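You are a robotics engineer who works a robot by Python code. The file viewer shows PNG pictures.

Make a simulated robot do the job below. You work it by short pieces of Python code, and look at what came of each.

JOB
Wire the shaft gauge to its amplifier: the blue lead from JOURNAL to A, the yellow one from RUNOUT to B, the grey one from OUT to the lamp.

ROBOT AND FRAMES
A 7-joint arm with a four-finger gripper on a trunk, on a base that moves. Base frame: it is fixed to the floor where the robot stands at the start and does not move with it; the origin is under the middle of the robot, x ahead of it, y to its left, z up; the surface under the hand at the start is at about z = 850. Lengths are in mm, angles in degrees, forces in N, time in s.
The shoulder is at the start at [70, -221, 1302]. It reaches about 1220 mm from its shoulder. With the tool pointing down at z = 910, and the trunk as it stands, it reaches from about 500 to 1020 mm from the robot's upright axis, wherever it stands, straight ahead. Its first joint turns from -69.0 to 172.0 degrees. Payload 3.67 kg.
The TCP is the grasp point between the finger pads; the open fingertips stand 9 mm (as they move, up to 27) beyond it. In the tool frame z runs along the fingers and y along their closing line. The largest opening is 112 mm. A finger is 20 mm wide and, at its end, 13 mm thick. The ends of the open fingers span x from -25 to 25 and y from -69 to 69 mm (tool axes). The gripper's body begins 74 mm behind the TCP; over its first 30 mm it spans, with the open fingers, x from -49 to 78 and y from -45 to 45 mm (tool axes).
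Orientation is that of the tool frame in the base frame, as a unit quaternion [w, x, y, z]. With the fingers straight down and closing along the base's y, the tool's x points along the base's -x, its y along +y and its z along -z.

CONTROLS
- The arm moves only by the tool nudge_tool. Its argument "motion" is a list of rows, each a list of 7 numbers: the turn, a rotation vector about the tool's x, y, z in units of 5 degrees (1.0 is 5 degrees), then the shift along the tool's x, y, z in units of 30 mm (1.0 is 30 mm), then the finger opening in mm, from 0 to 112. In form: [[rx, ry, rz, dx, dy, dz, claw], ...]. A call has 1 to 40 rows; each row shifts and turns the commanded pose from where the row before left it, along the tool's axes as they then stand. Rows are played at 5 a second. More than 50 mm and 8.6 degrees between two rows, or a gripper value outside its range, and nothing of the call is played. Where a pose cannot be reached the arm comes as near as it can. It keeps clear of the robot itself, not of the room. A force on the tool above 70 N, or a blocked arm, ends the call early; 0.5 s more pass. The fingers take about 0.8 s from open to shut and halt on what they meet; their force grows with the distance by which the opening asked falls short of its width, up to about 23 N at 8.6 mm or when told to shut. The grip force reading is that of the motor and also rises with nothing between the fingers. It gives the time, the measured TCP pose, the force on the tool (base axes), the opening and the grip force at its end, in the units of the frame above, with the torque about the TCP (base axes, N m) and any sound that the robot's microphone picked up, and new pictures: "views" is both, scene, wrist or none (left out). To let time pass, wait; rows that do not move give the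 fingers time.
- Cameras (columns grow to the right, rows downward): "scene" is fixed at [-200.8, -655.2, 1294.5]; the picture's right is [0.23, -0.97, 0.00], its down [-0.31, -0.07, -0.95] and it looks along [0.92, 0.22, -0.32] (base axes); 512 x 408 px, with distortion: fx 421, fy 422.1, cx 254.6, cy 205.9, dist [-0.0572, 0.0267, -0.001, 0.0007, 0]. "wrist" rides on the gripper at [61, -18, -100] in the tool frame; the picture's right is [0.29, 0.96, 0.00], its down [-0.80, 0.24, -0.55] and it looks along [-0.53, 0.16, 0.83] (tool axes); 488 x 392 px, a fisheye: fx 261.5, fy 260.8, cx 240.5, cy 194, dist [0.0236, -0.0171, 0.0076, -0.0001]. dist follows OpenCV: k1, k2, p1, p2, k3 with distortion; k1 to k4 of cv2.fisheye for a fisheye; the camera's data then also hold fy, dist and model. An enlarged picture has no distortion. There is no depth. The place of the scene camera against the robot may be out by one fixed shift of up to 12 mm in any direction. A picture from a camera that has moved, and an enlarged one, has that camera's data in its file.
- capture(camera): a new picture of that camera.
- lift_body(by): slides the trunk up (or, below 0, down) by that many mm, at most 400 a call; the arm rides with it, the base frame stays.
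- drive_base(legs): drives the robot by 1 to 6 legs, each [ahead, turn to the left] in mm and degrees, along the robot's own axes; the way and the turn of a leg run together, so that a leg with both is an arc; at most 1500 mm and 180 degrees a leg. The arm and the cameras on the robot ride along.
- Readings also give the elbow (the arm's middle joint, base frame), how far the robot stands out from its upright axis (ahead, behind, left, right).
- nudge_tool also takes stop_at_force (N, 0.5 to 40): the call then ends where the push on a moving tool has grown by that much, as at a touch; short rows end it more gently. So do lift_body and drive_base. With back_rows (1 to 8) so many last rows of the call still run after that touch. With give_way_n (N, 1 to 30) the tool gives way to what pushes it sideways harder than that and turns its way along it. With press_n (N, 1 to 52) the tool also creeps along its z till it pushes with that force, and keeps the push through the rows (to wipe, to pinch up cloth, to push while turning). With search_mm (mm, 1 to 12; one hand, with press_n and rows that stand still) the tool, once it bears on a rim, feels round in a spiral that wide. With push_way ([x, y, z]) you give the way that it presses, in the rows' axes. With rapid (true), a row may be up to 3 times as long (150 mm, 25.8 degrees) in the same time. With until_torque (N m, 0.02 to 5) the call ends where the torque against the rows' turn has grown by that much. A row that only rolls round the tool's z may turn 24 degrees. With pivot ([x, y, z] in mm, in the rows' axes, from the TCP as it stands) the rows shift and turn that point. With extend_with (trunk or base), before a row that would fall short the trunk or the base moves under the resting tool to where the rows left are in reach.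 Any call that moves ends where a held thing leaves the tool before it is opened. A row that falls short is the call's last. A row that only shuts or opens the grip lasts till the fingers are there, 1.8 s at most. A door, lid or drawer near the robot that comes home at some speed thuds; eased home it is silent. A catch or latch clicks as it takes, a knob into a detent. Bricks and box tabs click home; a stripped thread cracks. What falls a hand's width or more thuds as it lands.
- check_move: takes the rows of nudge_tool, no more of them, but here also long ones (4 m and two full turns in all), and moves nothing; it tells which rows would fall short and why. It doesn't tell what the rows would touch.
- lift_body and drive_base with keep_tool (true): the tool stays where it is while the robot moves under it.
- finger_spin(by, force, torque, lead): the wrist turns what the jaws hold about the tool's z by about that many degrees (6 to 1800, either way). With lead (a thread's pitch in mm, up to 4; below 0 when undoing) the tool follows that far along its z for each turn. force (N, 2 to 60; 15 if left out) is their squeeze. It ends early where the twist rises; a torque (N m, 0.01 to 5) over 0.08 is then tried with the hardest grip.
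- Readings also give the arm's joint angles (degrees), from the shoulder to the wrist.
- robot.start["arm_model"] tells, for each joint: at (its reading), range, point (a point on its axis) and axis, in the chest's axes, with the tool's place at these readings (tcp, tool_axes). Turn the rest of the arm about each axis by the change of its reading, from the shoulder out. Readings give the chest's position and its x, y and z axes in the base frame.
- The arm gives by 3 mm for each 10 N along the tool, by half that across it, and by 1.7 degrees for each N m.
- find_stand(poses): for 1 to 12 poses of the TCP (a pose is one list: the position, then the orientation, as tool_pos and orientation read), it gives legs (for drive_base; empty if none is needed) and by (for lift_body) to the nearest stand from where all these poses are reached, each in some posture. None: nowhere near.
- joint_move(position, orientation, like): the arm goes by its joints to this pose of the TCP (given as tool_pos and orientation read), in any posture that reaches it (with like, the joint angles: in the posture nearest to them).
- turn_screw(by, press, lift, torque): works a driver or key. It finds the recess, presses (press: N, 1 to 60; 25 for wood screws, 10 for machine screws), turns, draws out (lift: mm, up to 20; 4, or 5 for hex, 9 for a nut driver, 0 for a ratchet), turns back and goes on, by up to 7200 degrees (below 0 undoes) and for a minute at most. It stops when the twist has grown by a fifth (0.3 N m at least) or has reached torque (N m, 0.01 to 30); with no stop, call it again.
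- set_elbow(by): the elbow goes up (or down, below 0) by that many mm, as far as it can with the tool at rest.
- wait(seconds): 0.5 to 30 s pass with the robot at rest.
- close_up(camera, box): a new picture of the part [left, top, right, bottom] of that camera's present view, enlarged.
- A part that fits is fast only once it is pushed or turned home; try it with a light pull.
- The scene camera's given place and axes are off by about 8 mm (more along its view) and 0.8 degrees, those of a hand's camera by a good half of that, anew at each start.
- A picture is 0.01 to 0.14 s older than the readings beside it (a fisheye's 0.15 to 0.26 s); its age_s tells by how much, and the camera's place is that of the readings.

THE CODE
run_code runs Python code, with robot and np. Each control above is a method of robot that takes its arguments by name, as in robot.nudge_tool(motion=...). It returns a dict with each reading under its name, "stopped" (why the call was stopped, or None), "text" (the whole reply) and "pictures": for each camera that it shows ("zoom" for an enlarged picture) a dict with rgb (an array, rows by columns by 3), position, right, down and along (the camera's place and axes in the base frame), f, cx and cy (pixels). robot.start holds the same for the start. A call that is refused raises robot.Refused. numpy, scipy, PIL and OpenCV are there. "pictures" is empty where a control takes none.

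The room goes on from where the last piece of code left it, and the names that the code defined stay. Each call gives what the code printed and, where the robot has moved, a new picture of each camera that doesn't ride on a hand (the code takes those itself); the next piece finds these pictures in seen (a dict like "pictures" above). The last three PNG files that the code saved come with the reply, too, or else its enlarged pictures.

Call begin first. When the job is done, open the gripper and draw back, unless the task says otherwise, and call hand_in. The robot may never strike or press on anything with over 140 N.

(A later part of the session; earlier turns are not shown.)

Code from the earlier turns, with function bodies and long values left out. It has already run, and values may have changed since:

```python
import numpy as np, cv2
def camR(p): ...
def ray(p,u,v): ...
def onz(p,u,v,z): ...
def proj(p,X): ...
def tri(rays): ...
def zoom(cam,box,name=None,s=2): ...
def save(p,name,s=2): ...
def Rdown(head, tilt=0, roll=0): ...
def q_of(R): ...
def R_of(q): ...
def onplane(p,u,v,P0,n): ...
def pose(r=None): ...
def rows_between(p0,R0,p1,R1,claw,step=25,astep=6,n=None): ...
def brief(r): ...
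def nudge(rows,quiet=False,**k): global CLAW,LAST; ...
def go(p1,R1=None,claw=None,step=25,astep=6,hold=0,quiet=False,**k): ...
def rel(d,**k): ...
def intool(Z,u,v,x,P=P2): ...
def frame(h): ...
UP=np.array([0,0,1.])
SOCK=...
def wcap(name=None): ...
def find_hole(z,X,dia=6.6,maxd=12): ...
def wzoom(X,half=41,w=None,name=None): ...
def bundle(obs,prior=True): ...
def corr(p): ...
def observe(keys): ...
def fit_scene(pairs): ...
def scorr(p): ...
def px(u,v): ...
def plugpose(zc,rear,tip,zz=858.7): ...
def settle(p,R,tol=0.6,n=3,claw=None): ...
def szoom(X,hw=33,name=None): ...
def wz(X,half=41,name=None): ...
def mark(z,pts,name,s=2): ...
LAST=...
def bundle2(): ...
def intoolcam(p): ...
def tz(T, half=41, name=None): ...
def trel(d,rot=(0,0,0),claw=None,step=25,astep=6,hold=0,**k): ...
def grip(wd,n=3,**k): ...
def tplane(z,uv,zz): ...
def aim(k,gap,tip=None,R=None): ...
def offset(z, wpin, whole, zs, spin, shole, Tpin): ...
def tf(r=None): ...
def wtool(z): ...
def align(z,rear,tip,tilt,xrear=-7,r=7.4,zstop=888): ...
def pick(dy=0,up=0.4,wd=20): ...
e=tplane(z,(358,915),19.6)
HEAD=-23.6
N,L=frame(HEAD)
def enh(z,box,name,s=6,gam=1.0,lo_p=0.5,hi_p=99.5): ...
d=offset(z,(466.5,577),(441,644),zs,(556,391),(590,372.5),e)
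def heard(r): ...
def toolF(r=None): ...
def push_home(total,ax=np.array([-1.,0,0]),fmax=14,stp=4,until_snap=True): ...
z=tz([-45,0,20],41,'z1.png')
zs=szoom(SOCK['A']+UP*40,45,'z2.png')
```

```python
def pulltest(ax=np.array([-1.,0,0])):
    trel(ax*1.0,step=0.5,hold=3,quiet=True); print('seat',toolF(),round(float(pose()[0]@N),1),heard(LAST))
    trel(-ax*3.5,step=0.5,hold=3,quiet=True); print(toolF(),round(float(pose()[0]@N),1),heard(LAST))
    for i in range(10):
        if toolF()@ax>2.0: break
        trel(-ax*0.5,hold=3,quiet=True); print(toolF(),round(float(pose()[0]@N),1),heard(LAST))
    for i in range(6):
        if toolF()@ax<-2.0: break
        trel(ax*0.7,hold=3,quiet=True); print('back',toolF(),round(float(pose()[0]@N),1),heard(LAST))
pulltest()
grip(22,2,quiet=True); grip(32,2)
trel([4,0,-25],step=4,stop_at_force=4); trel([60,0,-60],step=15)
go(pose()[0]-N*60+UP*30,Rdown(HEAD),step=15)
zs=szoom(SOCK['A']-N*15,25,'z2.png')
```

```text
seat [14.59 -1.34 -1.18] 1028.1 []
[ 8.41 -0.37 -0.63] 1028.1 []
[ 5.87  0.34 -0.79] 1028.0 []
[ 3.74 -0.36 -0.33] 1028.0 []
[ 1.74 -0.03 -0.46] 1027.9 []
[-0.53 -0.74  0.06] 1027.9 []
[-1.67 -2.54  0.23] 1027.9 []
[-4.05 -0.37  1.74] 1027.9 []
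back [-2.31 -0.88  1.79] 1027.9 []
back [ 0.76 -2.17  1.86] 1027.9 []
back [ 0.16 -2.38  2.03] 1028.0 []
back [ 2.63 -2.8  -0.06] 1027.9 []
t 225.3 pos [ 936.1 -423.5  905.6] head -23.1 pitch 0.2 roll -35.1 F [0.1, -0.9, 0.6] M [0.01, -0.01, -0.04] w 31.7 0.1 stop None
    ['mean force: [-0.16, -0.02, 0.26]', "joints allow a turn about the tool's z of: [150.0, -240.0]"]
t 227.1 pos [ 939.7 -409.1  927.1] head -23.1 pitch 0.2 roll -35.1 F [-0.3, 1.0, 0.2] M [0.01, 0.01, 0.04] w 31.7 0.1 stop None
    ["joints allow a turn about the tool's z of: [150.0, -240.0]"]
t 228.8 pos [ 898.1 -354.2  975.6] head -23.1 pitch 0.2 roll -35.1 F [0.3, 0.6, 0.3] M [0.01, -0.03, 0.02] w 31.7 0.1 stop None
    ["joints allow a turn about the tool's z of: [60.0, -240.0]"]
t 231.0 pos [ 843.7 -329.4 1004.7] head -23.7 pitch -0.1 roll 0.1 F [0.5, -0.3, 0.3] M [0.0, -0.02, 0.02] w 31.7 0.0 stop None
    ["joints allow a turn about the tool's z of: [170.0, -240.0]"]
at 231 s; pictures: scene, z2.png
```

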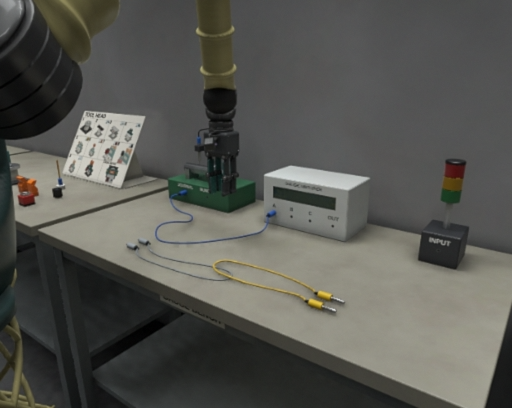

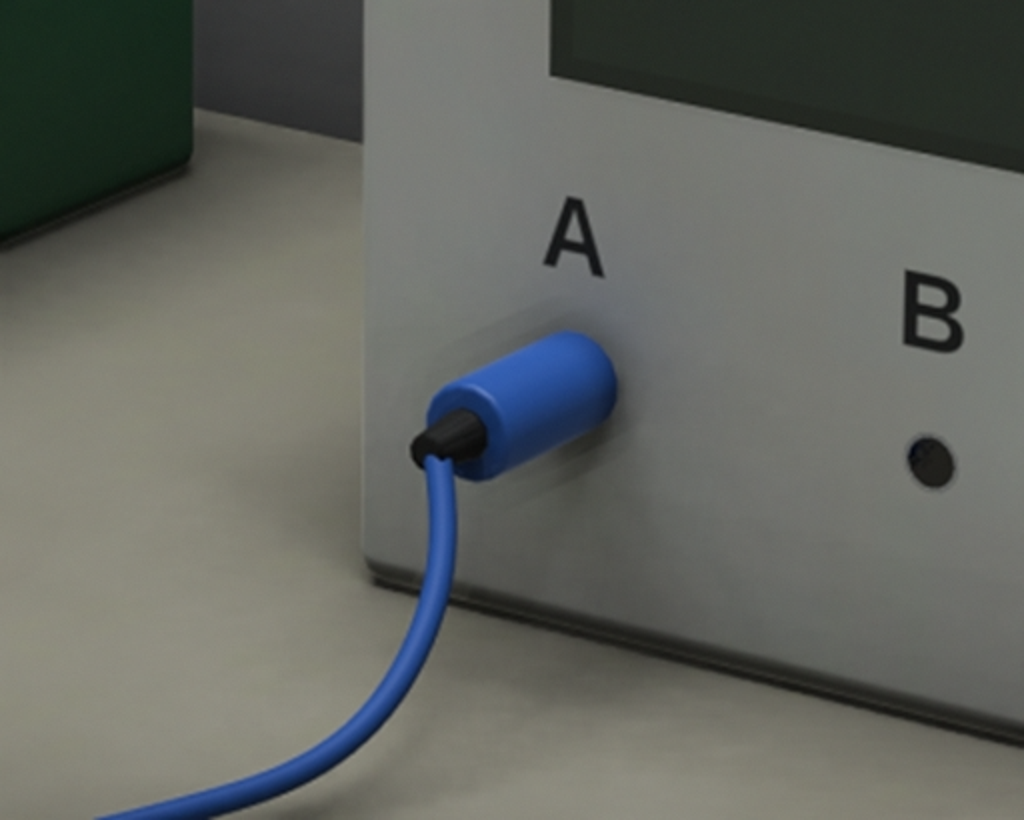

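```python
go([660,-520,1010],Rdown(-80),step=30,quiet=True)
go([578,-606,960],Rdown(-113.7),step=20,quiet=True)
go([578,-606,917],Rdown(-113.7),claw=32,step=15,hold=3)
z=tz([-15,0,55],75,'z1.png'); w=wcap('w.png')
```

```text
t 237.7 pos [ 578.4 -605.8  917.9] head -113.7 pitch -0.2 roll -0.0 F [0.6, 0.5, -0.1] M [-0.02, -0.01, 0.04] w 31.7 0.0 stop None
    ['mean force: [-0.14, -0.26, -0.14]', "joints allow a turn about the tool's z of: [170.0, -320.0]"]
at 238 s; pictures: scene, z1.png, w.png
```

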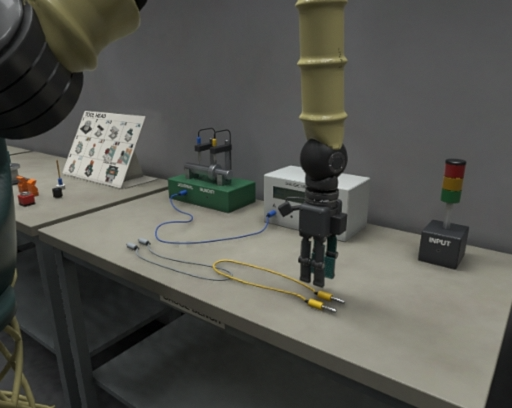

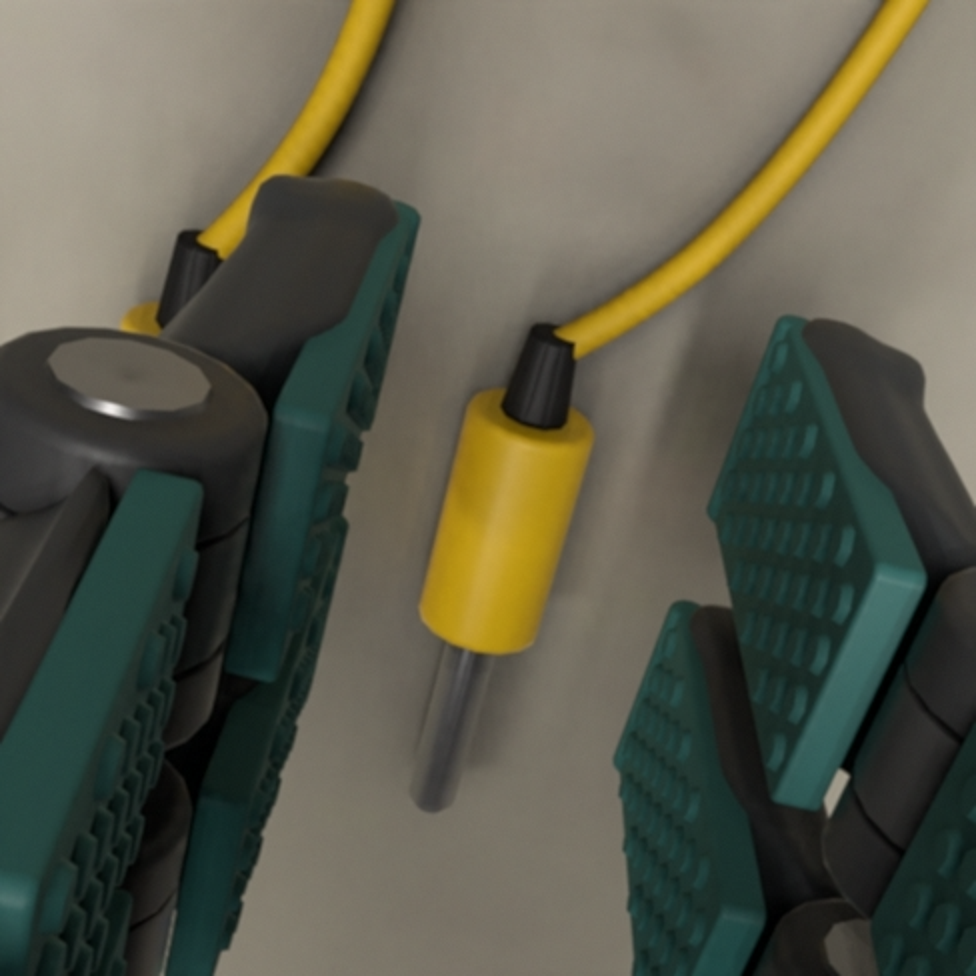

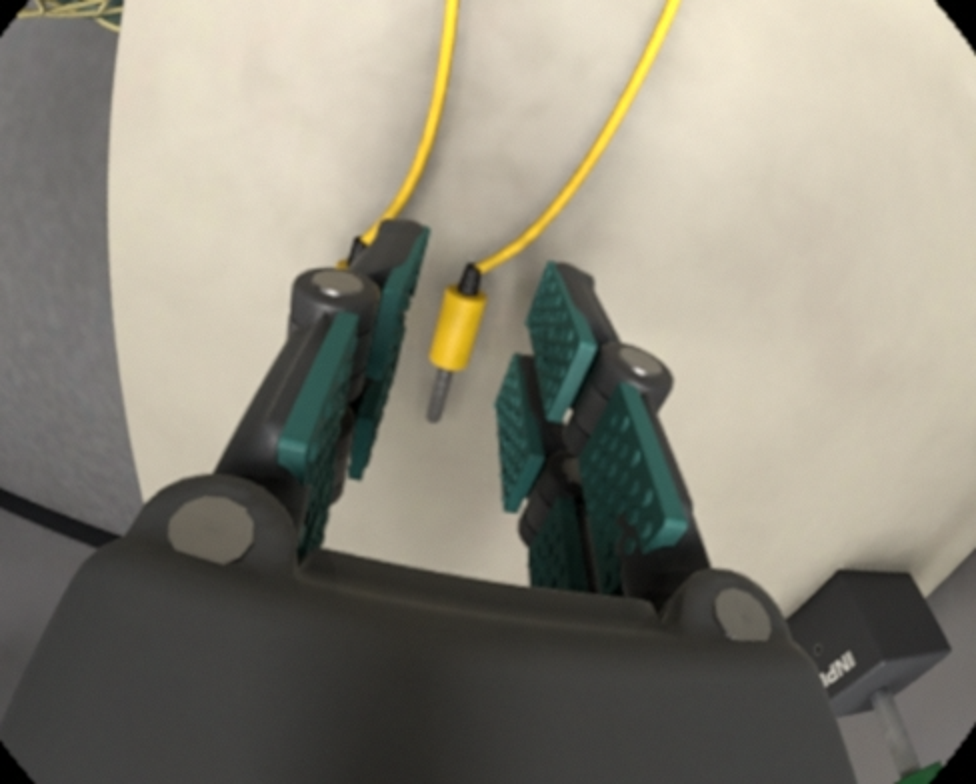

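```python
zb=wtool(z); a,h=plugpose(zb,(531,423),(432,795),858.1)
Rg=Rdown(h); g=a-Rg@np.array([-6,0,19.5])
def ing(uv,zz): return (Rg.T@(onz(zb,*px(*uv),zz)-g))[:2]
print('own cable',[ing(uv,854) for uv in [(575,340),(640,305),(700,258),(760,198),(820,125),(870,55)]])
print('other cable',[ing(uv,854) for uv in [(215,243),(290,165),(330,100),(370,15)]],'other plug',ing((122,325),858))
print('dia',ing((468,408),858),ing((593,436),858))
```

```text
rear [ 577.22 -610.58  858.1 ] tip [ 556.67 -660.73  858.1 ] len 54.19995357632494 head -112.27397700234089
own cable [array([3.17, 2.72]), array([8.89, 8.64]), array([15.58, 13.49]), array([23.36, 17.74]), array([32.05, 21.37]), array([39.8 , 23.95])]
other cable [array([  3.84, -37.66]), array([ 14.07, -31.12]), array([ 21.59, -28.17]), array([ 30.63, -25.69])] other plug [ -6.22 -45.68]
dia [-6.08 -7.25] [-5.8   7.18]
at 238 s; pictures: none, as the robot has not moved
```

```python
g1=g+Rg@np.array([0,5,0]); g1[2]=887
go(g1,Rg,claw=34,step=8,hold=3)
z=tz([-5,0,30],85,'z1.png'); _=szoom(pose()[0]-[0,0,15],36,'z2.png')
```

```text
t 239.2 pos [ 582.9 -607.   886.3] head -112.4 pitch 0.1 roll 0.1 F [0.6, -0.2, -0.1] M [-0.01, 0.0, 0.03] w 33.5 0.0 stop None
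    ['mean force: [-0.02, 0.58, -0.17]', "joints allow a turn about the tool's z of: [180.0, -320.0]"]
at 239 s; pictures: scene, z1.png, z2.png
```

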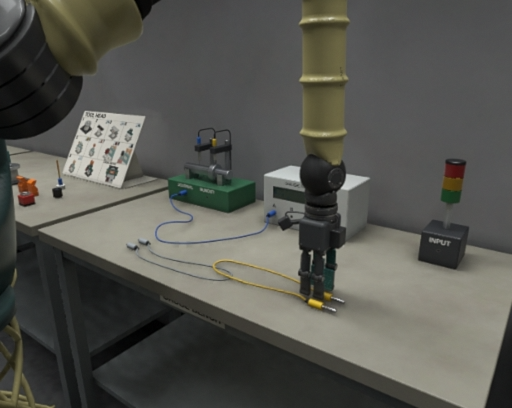

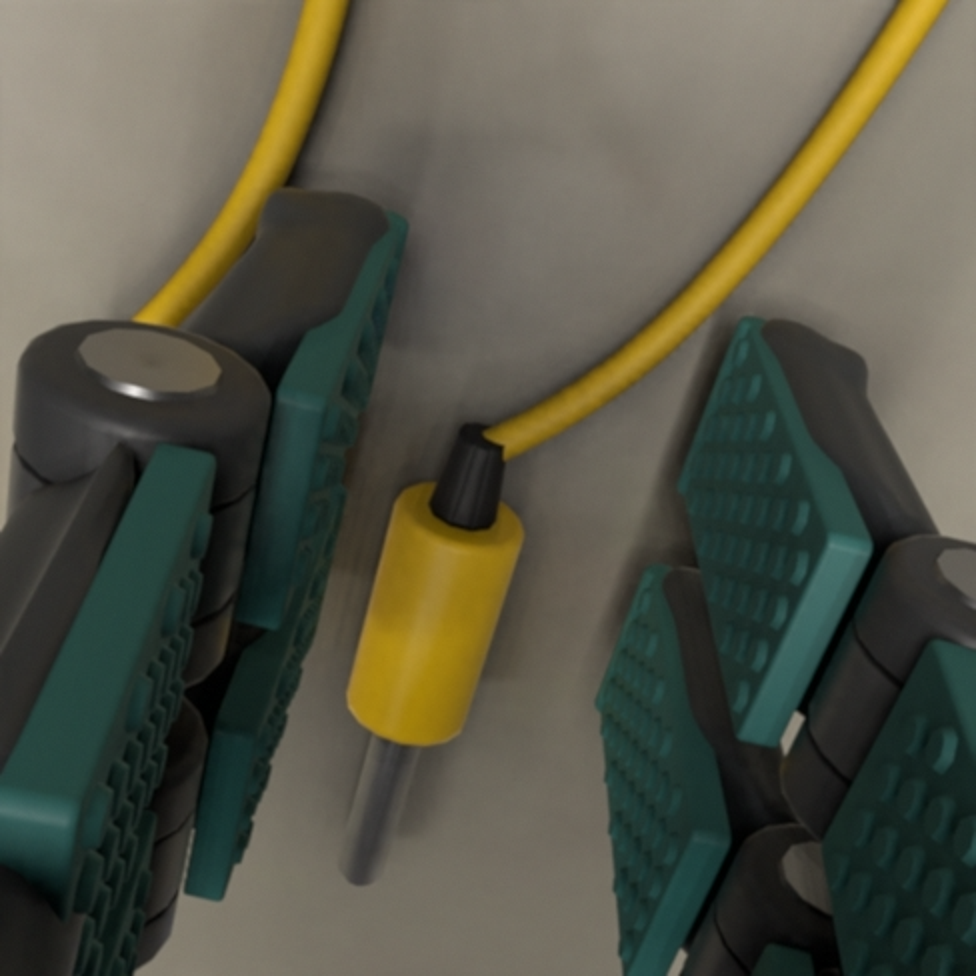

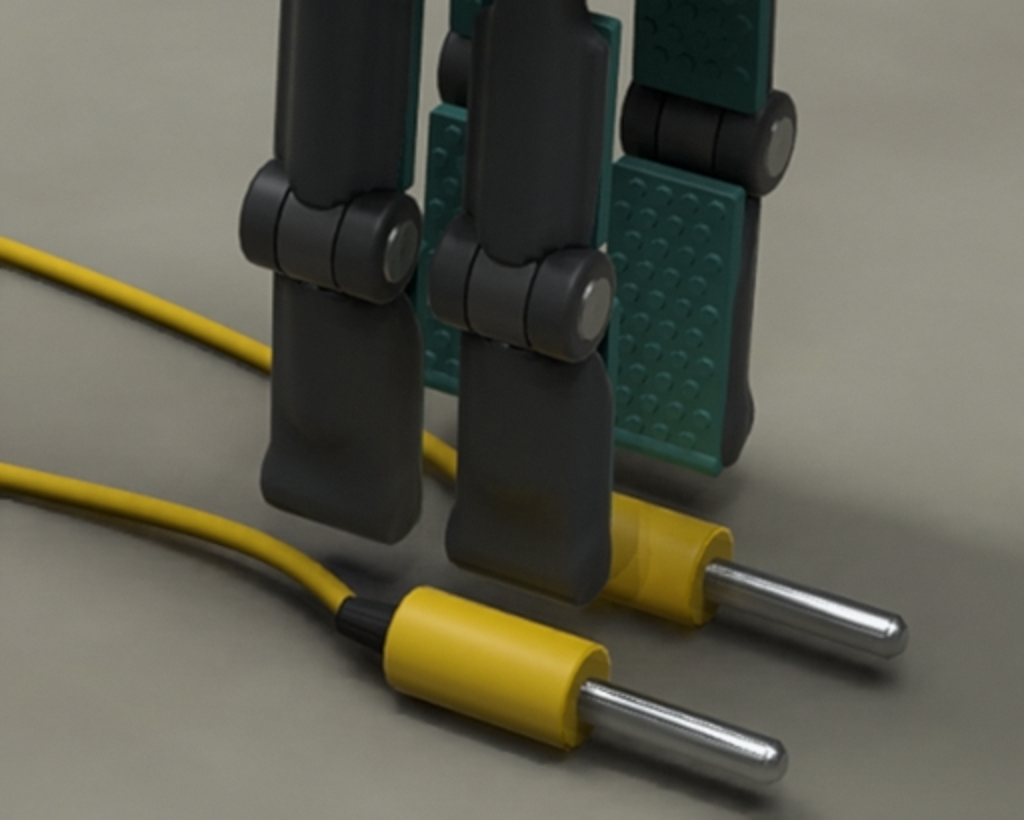

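```python
p,R=pose()
rr,tt=[R.T@(onz(wtool(z),*px(*uv),858.1)-p) for uv in [(460,515),(361,868)]]; print(rr,tt)
trel([0,0,7.5],step=1.5,stop_at_force=2.5)
dy=(rr[1]*0.8+tt[1]*0.2)
nudge([[0,0,0,0,dy/3/30,0,wd] for wd in (30,27,23.5)]+[[0,0,0,0,0,0,23.5]]*2)
pick(0,up=0.3,wd=19)
trel([0,0,-10],step=3,quiet=True); trel([10,0,-5],step=5,hold=6)
z=tz([-25,0,20],50,'z2.png'); p,R=pose(); zs=szoom(p+R@np.array([-20,0,15]),33,'z3.png')
```

```text
[-5.41 -4.6  28.2 ] [-59.78  -4.45  28.26]
t 240.6 pos [ 583.4 -608.   879.7] head -112.6 pitch 0.1 roll 0.1 F [-0.1, 0.0, 0.1] M [0.01, 0.01, 0.0] w 33.5 0.1 stop None
    ["joints allow a turn about the tool's z of: [180.0, -320.0]"]
t 241.6 pos [ 580.1 -605.   878.3] head -112.4 pitch 0.5 roll 0.3 F [0.3, 0.3, 0.2] M [-0.02, -0.02, 0.03] w 23.6 0.1 stop None
    ['mean force: [-0.14, 0.13, 0.04]', "joints allow a turn about the tool's z of: [180.0, -320.0]"]
t 242.8 pos [ 578.4 -605.9  877.7] head -112.4 pitch 0.4 roll 0.3 F [-1.0, -0.3, 0.9] M [0.04, 0.03, 0.01] w 23.6 0.1 stop stopped in row 3: the force on the tool changed by as much as was asked; the commanded pose now lies on the row's line, as far along as the tool got
    ["joints allow a turn about the tool's z of: [180.0, -320.0]", "stopped in row 3: the force on the tool changed by as much as was asked; the commanded pose now lies on the row's line, as far along as the tool got"]
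t 245.3 pos [ 578.3 -606.2  877.2] head -112.4 pitch 0.4 roll 0.3 F [0.0, 0.3, 0.5] M [0.0, 0.01, 0.0] w 14.9 22.9 stop None
    ['mean force: [0.06, -0.15, 0.04]', "joints allow a turn about the tool's z of: [180.0, -320.0]"]
t 248.3 pos [ 581.9 -596.7  892.9] head -112.4 pitch 0.4 roll 0.3 F [0.2, 0.2, -0.5] M [-0.02, -0.01, 0.0] w 14.9 23.0 stop None
    ['mean force: [-0.18, -0.12, -0.2]', "joints allow a turn about the tool's z of: [180.0, -320.0]"]
at 248 s; pictures: scene, z2.png, z3.png
```

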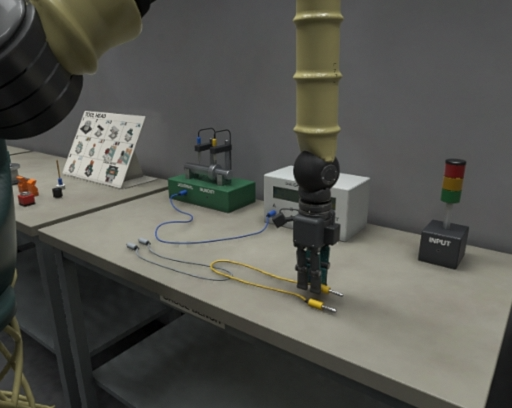

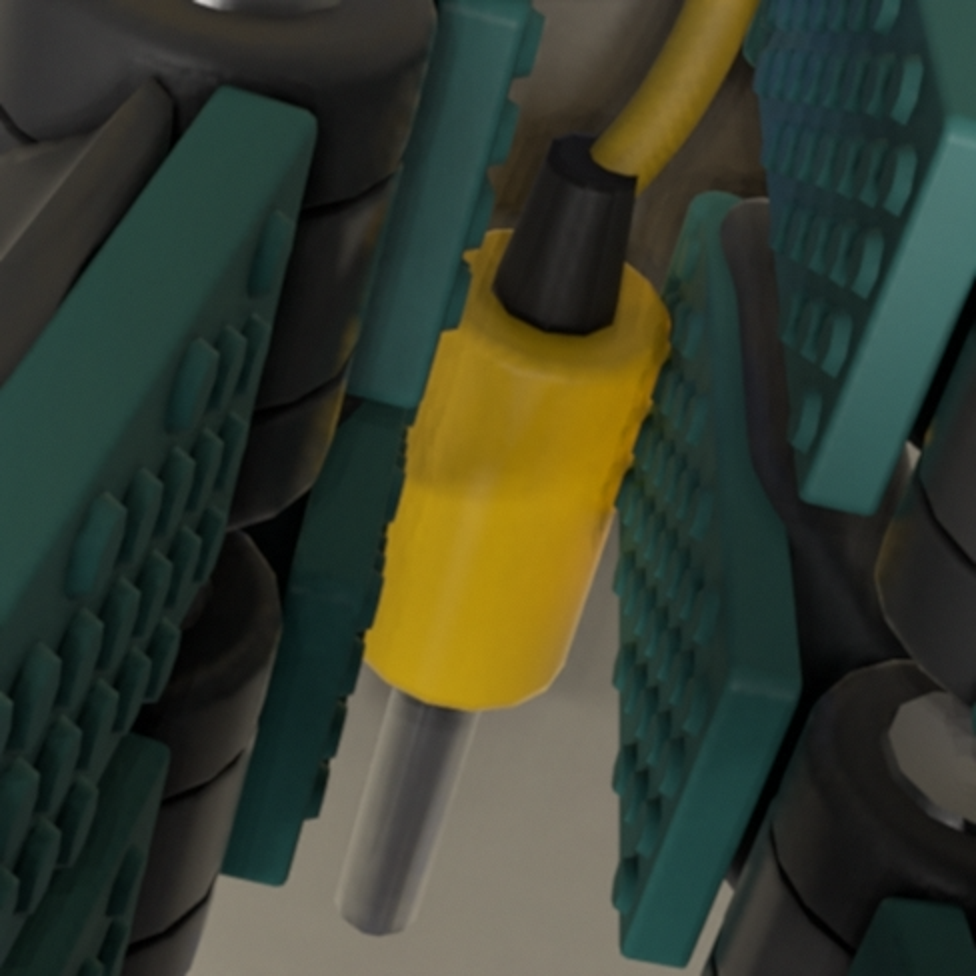

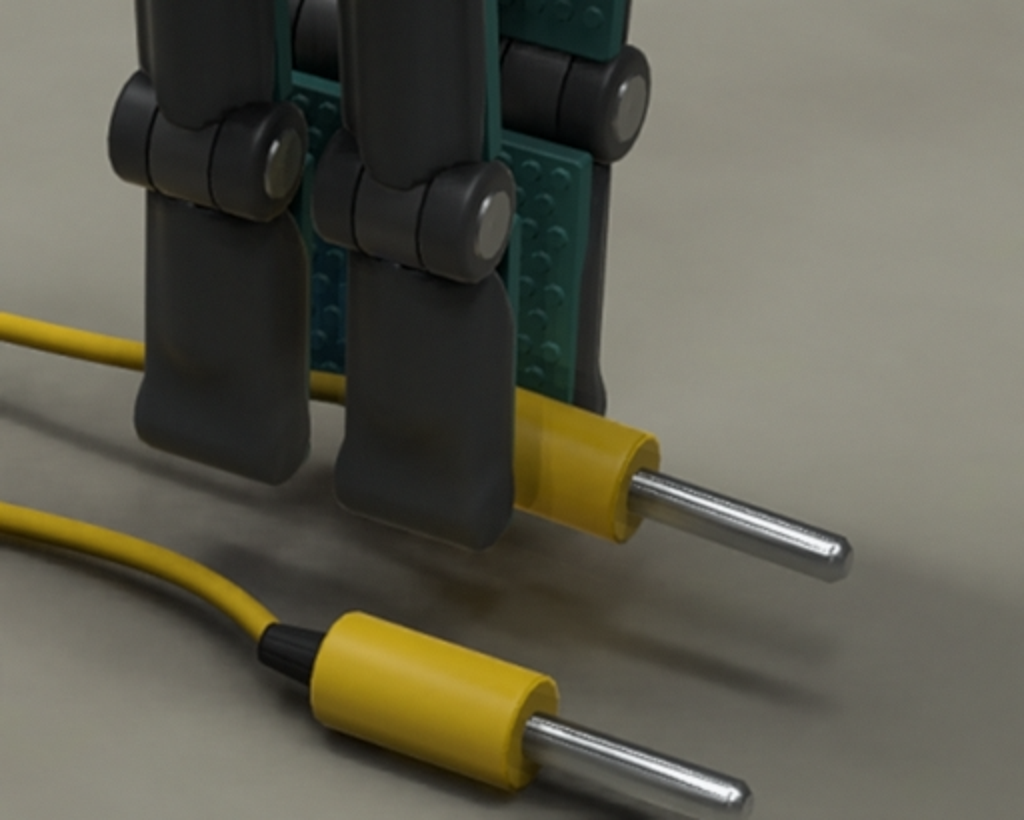

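```python
e=tplane(z,(375,912),19.6); b=tplane(z,(432,705),19.6); print(e,b,np.degrees(np.arctan2(e[1]-b[1],b[0]-e[0])))
TIP=e+np.array([-2,0,0])
go([620,-570,990],Rdown(-105),step=12,quiet=True)
go([780,-380,1020],Rdown(-50),step=15)
_=szoom([750,-380,880],130,'z1.png')
go(SOCK['RU']-N*125+UP*80,Rdown(HEAD),step=12)
_=szoom([750,-380,880],130,'z2.png')
```

```text
[-63.49   0.2   19.6 ] [-43.48  -0.25  19.6 ] 1.287834750144401
t 254.7 pos [ 781.8 -378.  1021.7] head -50.1 pitch 0.4 roll 0.0 F [0.4, 0.3, 0.4] M [0.0, 0.04, -0.02] w 14.9 23.3 stop None
    ["joints allow a turn about the tool's z of: [150.0, -270.0]"]
t 260.0 pos [ 957.9 -157.5  965.2] head -23.9 pitch 0.1 roll -0.1 F [-0.6, -0.3, -0.5] M [-0.02, 0.02, 0.01] w 14.9 22.9 stop None
    ["joints allow a turn about the tool's z of: [110.0, -250.0]"]
at 260 s; pictures: scene, z1.png, z2.png
```

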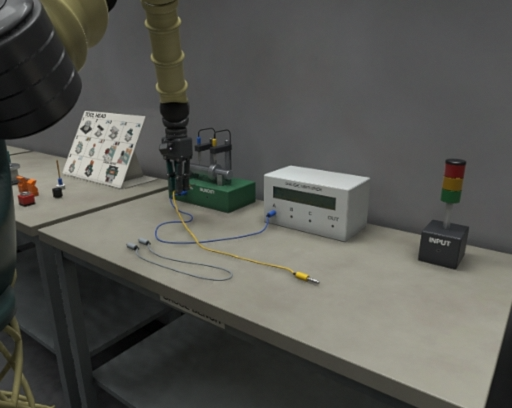

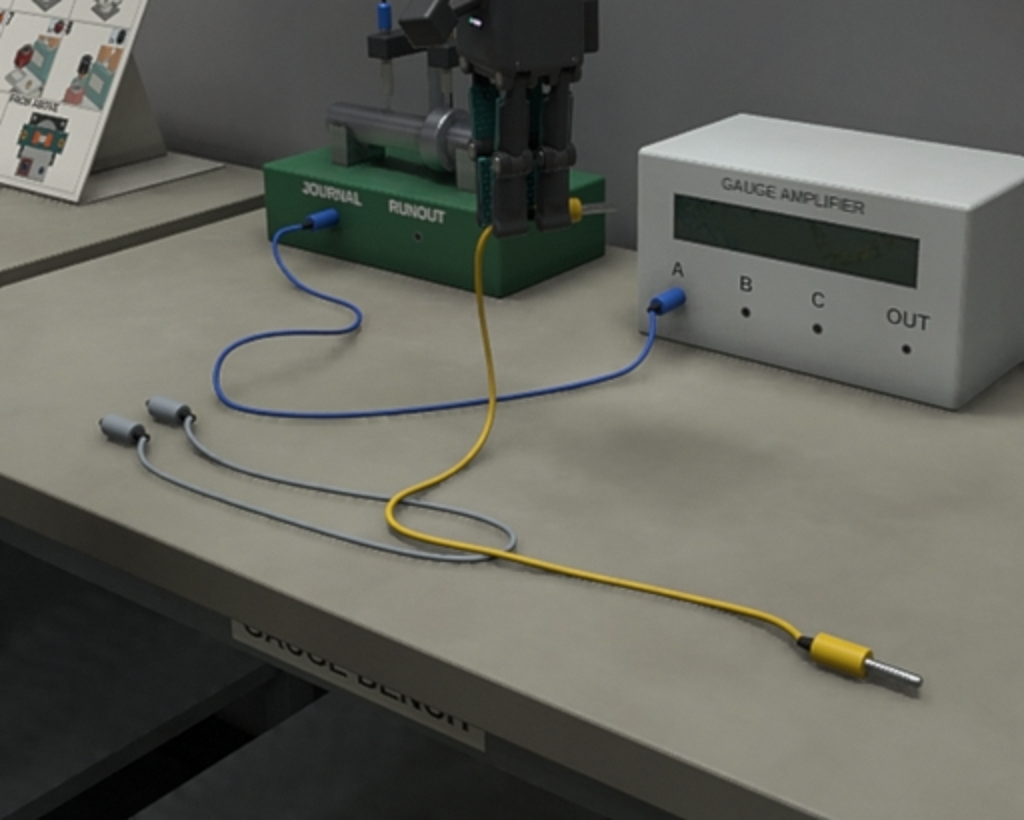

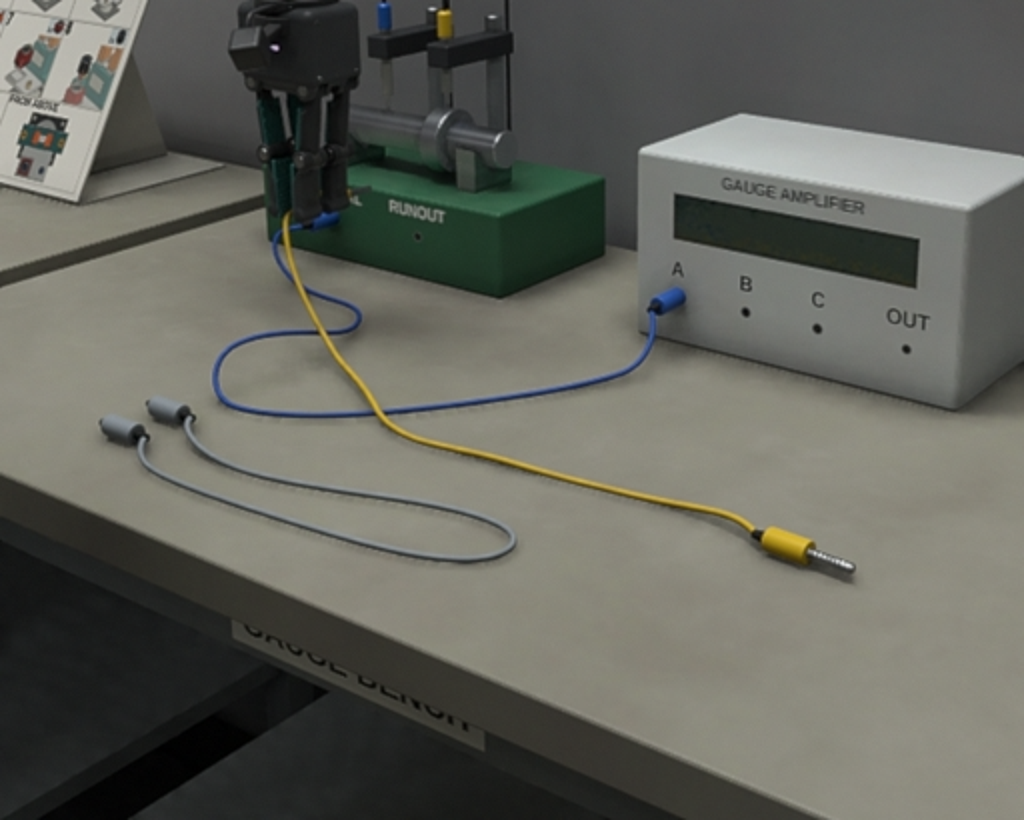

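```python
TIP=e+np.array([-2,0,2])
go(*aim('RU',25),step=8,quiet=True,hold=2)
go(*aim('RU',7),step=4,hold=3,stop_at_force=4)
z=tz([-55,0,20],41); zs=szoom(SOCK['RU']-N*15,20)
enh(zs,[440,320,660,500],'z1.png',8,lo_p=2,hi_p=96); enh(z,[340,280,660,750],'z2.png',4,lo_p=2,hi_p=97)
```

```text
t 264.6 pos [1006.6 -179.1  909. ] head -23.7 pitch -0.4 roll -0.2 F [-0.1, 1.0, -0.1] M [0.03, 0.03, 0.01] w 14.9 22.6 stop None
    ['mean force: [-0.2, -0.16, -0.14]', "joints allow a turn about the tool's z of: [160.0, -240.0]"]
at 265 s; pictures: scene, z1.png, z2.png
```

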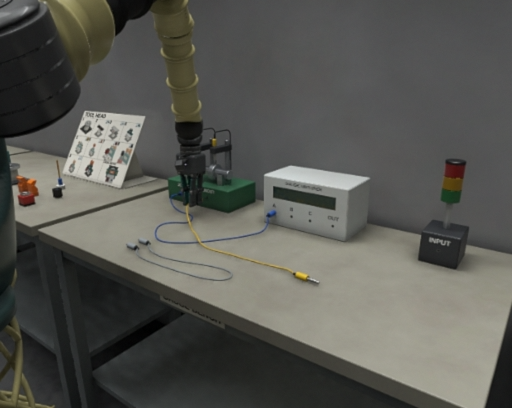

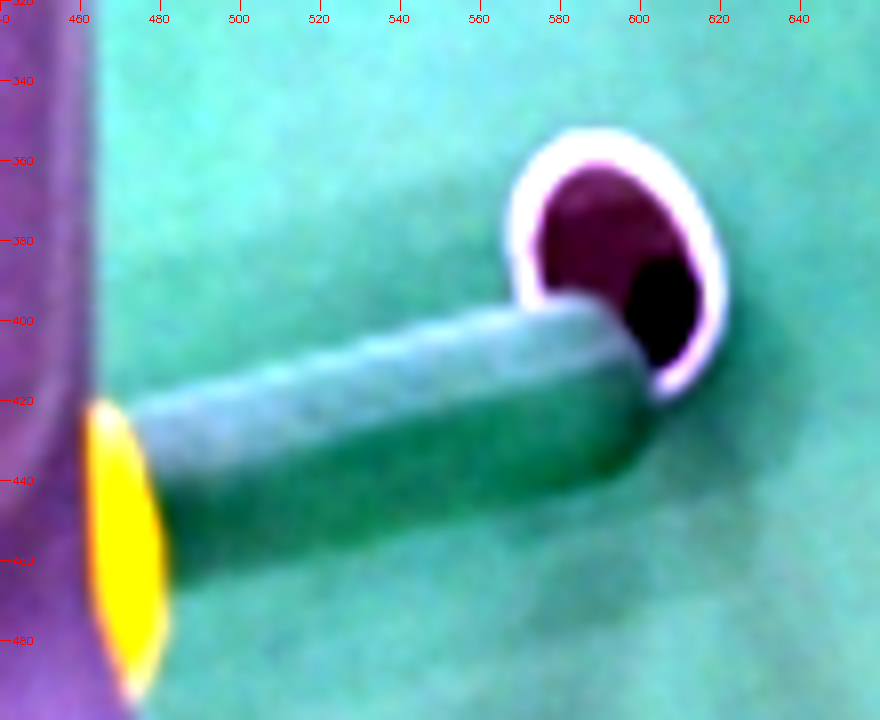

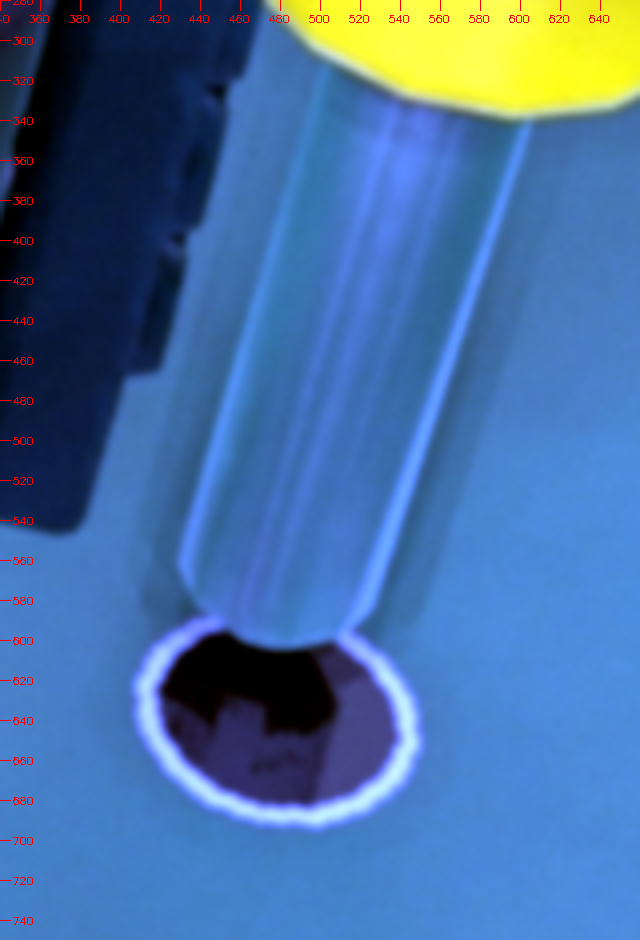

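```python
e=tplane(z,(477.5,574),19.6); b=tplane(z,(555,325),19.6); print(e,b,np.degrees(np.arctan2(e[1]-b[1],b[0]-e[0])))
d=offset(z,(477.5,574),(479,640),zs,(585,417),(594,386.5),e)
trel([0.5,d[1],d[2]],hold=3)
z=tz([-55,0,20],41); zs=szoom(SOCK['RU']-N*15,20)
enh(zs,[440,320,660,500],'z1.png',8,lo_p=2,hi_p=96); enh(z,[340,460,600,750],'z2.png',6,lo_p=2,hi_p=97)
```

```text
[-63.33  -0.38  19.6 ] [-42.95  -0.32  19.6 ] -0.1712673095679859
offset [-2.4   0.79 -3.15] res [-0.16  0.21 -0.22  0.21]
t 265.5 pos [1005.1 -177.6  913. ] head -23.7 pitch -0.4 roll -0.2 F [0.0, 0.5, -0.1] M [0.01, -0.01, 0.02] w 14.9 23.1 stop None
    ['mean force: [-0.28, 0.0, 0.15]', "joints allow a turn about the tool's z of: [160.0, -240.0]"]
at 266 s; pictures: scene, z1.png, z2.png
```

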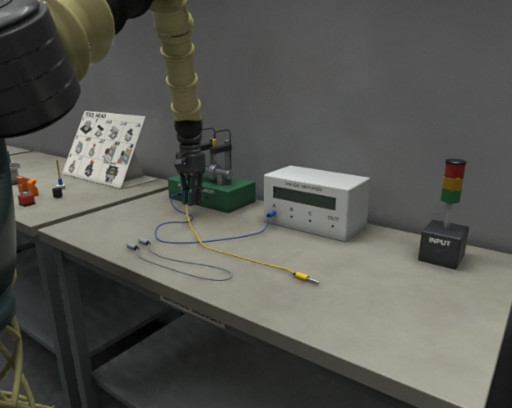

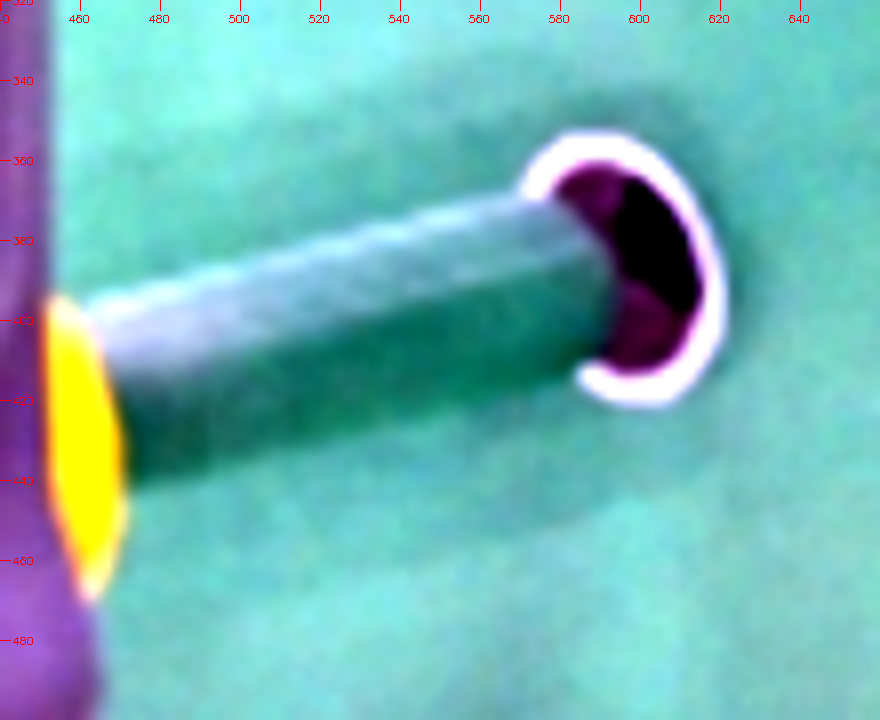

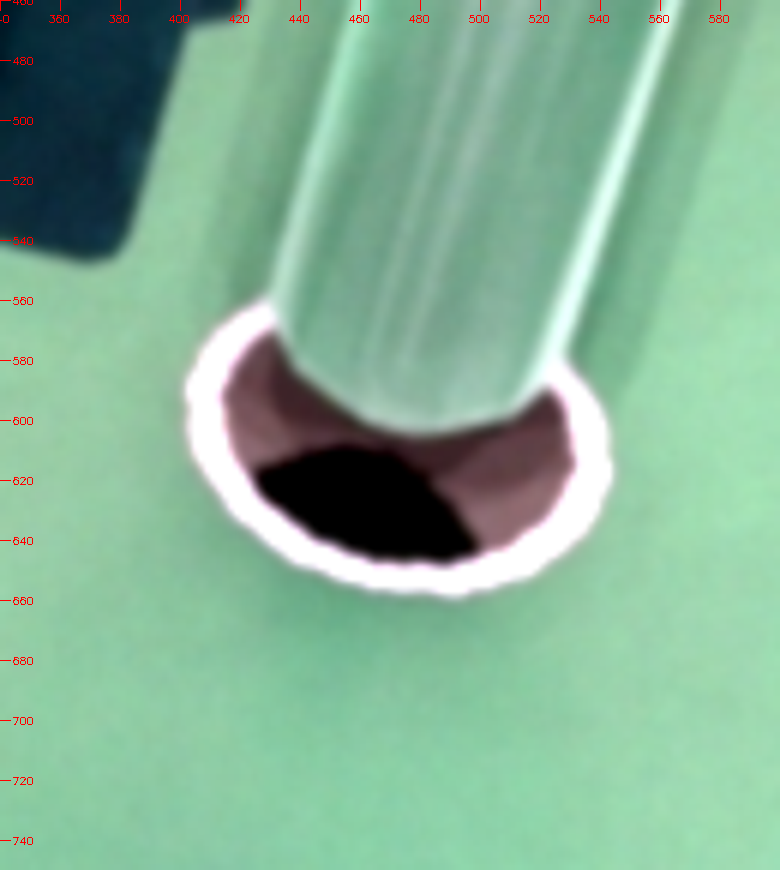

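```python
d=offset(z,(477.5,574),(473,604),zs,(575,391),(594,386.5),e)
trel([0,d[1],d[2]],hold=1,quiet=True)
trel([-11,0,0],step=1,stop_at_force=5,hold=3); tf()
if not LAST['stopped']: push_home(28)
z=tz([-45,0,20],41,'z1.png'); zs=szoom(SOCK['RU']+UP*60,50,'z2.png')
```

```text
offset [-3.48  0.24  0.52] res [-0.17  0.23 -0.24  0.23]
t 269.6 pos [1015.6 -181.9  912.7] head -23.4 pitch -0.5 roll 0.0 F [-1.3, 2.2, 0.9] M [0.03, -0.07, 0.09] w 14.9 23.0 stop None
    ['mean force: [-0.1, 0.65, 0.54]', "joints allow a turn about the tool's z of: [160.0, -240.0]"]
   tool F [ 0.35  0.56 -0.54] tool M [-0.05 -0.05 -0.09]
4 pos [1017.4 -183.1  912.6] n 1005.6 F [ 7.12  1.78 -1.79] M [-0.05 -0.02 -0.11] []
8 pos [1022.7 -186.2  911. ] n 1011.7 F [ 4.54  1.91 -0.85] M [-0.   -0.03 -0.09] []
12 pos [1024.6 -186.   912.9] n 1013.4 F [ 9.45  2.08 -0.69] M [-0.03  0.05 -0.12] []
16 pos [1025.3 -185.8  910.8] n 1013.9 F [13.04  0.19  0.2 ] M [-0.01  0.16 -0.03] []
20 pos [1030.9 -188.6  910.1] n 1020.2 F [10.76  0.83  1.34] M [-0.01  0.18 -0.07] []
24 pos [1035.3 -190.2  909.2] n 1024.9 F [10.18  0.81  0.38] M [-0.04  0.14 -0.02] ['heard: snap']
at 281 s; pictures: scene, z1.png, z2.png
```

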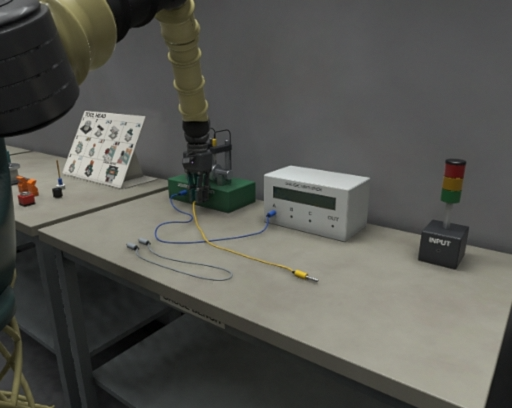

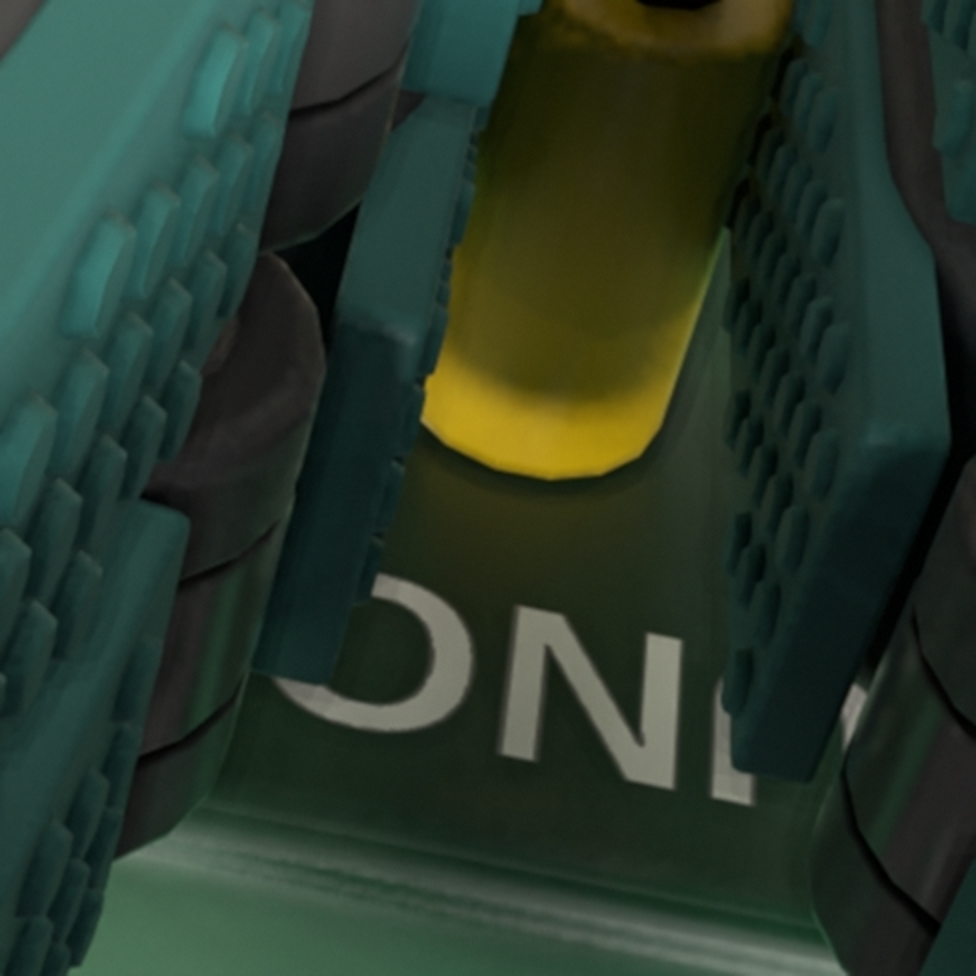

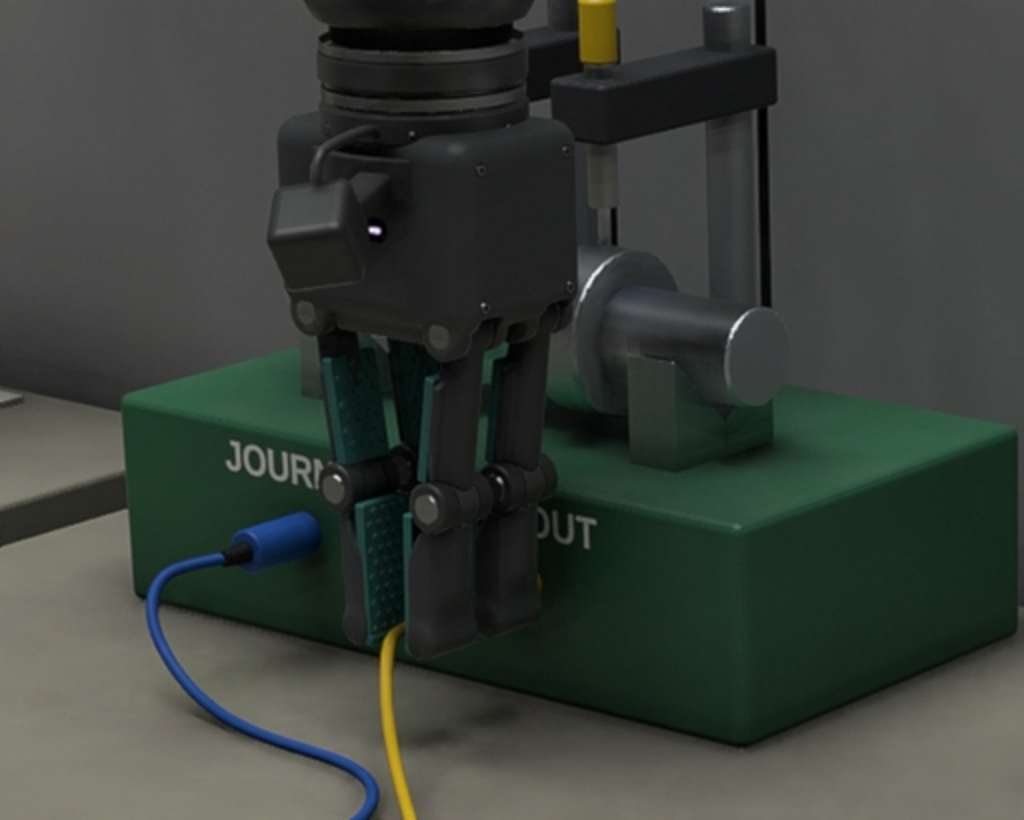

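```python
def seat(ax=np.array([-1.,0,0]),f=13.5):
    for i in range(5):
        if -(toolF()@ax)>f: break
        trel(ax*0.7,hold=3,quiet=True); print('seat',toolF(),round(float(pose()[0]@N),1),heard(LAST))
seat(); pulltest()
grip(22,2,quiet=True); grip(32,2)
trel([3,0,-25],step=4,stop_at_force=4); trel([50,0,-70],step=15)
_=szoom(SOCK['RU']-N*15+L*30,35,'z2.png')
zs=scorr(zoom('scene',[265,245,331,298],'z1.png'))
```

```text
seat [11.12  1.16  0.08] 1025.3 []
seat [10.99  1.15  0.27] 1025.3 []
seat [13.34  0.85 -0.4 ] 1025.4 []
seat [16.89  1.03 -0.12] 1025.6 []
seat [18.89  0.02  1.3 ] 1026.2 []
[9.16 1.18 2.28] 1026.0 []
[9.   1.7  2.05] 1026.1 []
[7.37 2.39 2.26] 1026.1 []
[7.66 2.54 0.63] 1026.0 []
[4.24 2.15 0.99] 1026.4 []
[3.54 2.42 2.41] 1026.4 []
[3.79 2.42 2.44] 1026.4 []
[0.9  2.13 3.64] 1026.4 []
[1.46 1.02 4.46] 1026.5 []
[-0.95  2.31  4.57] 1026.4 []
[-2.7   1.62  4.78] 1026.4 []
back [-2.6   1.08  4.44] 1026.4 []
back [1.29 0.54 4.14] 1026.4 []
back [1.45 0.3  2.31] 1026.4 []
back [ 3.76 -0.66  1.54] 1026.4 []
t 302.9 pos [1036.5 -190.7  909.7] head -23.7 pitch -0.6 roll -0.3 F [0.3, 0.1, 0.3] M [0.0, 0.0, -0.01] w 31.6 0.0 stop None
    ['mean force: [0.23, -0.09, -0.14]', "joints allow a turn about the tool's z of: [160.0, -240.0]"]
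t 304.7 pos [1035.5 -189.5  937.7] head -23.7 pitch -0.6 roll -0.3 F [-0.8, -0.4, -0.1] M [-0.01, 0.04, 0.01] w 31.6 0.0 stop None
    ["joints allow a turn about the tool's z of: [160.0, -240.0]"]
t 306.4 pos [ 988.5 -170.8 1006.6] head -23.8 pitch -0.4 roll 0.2 F [-0.4, 0.9, -0.1] M [-0.01, 0.02, 0.04] w 31.6 0.1 stop None
    ["joints allow a turn about the tool's z of: [110.0, -240.0]"]
at 306 s; pictures: scene, z2.png, z1.png
```

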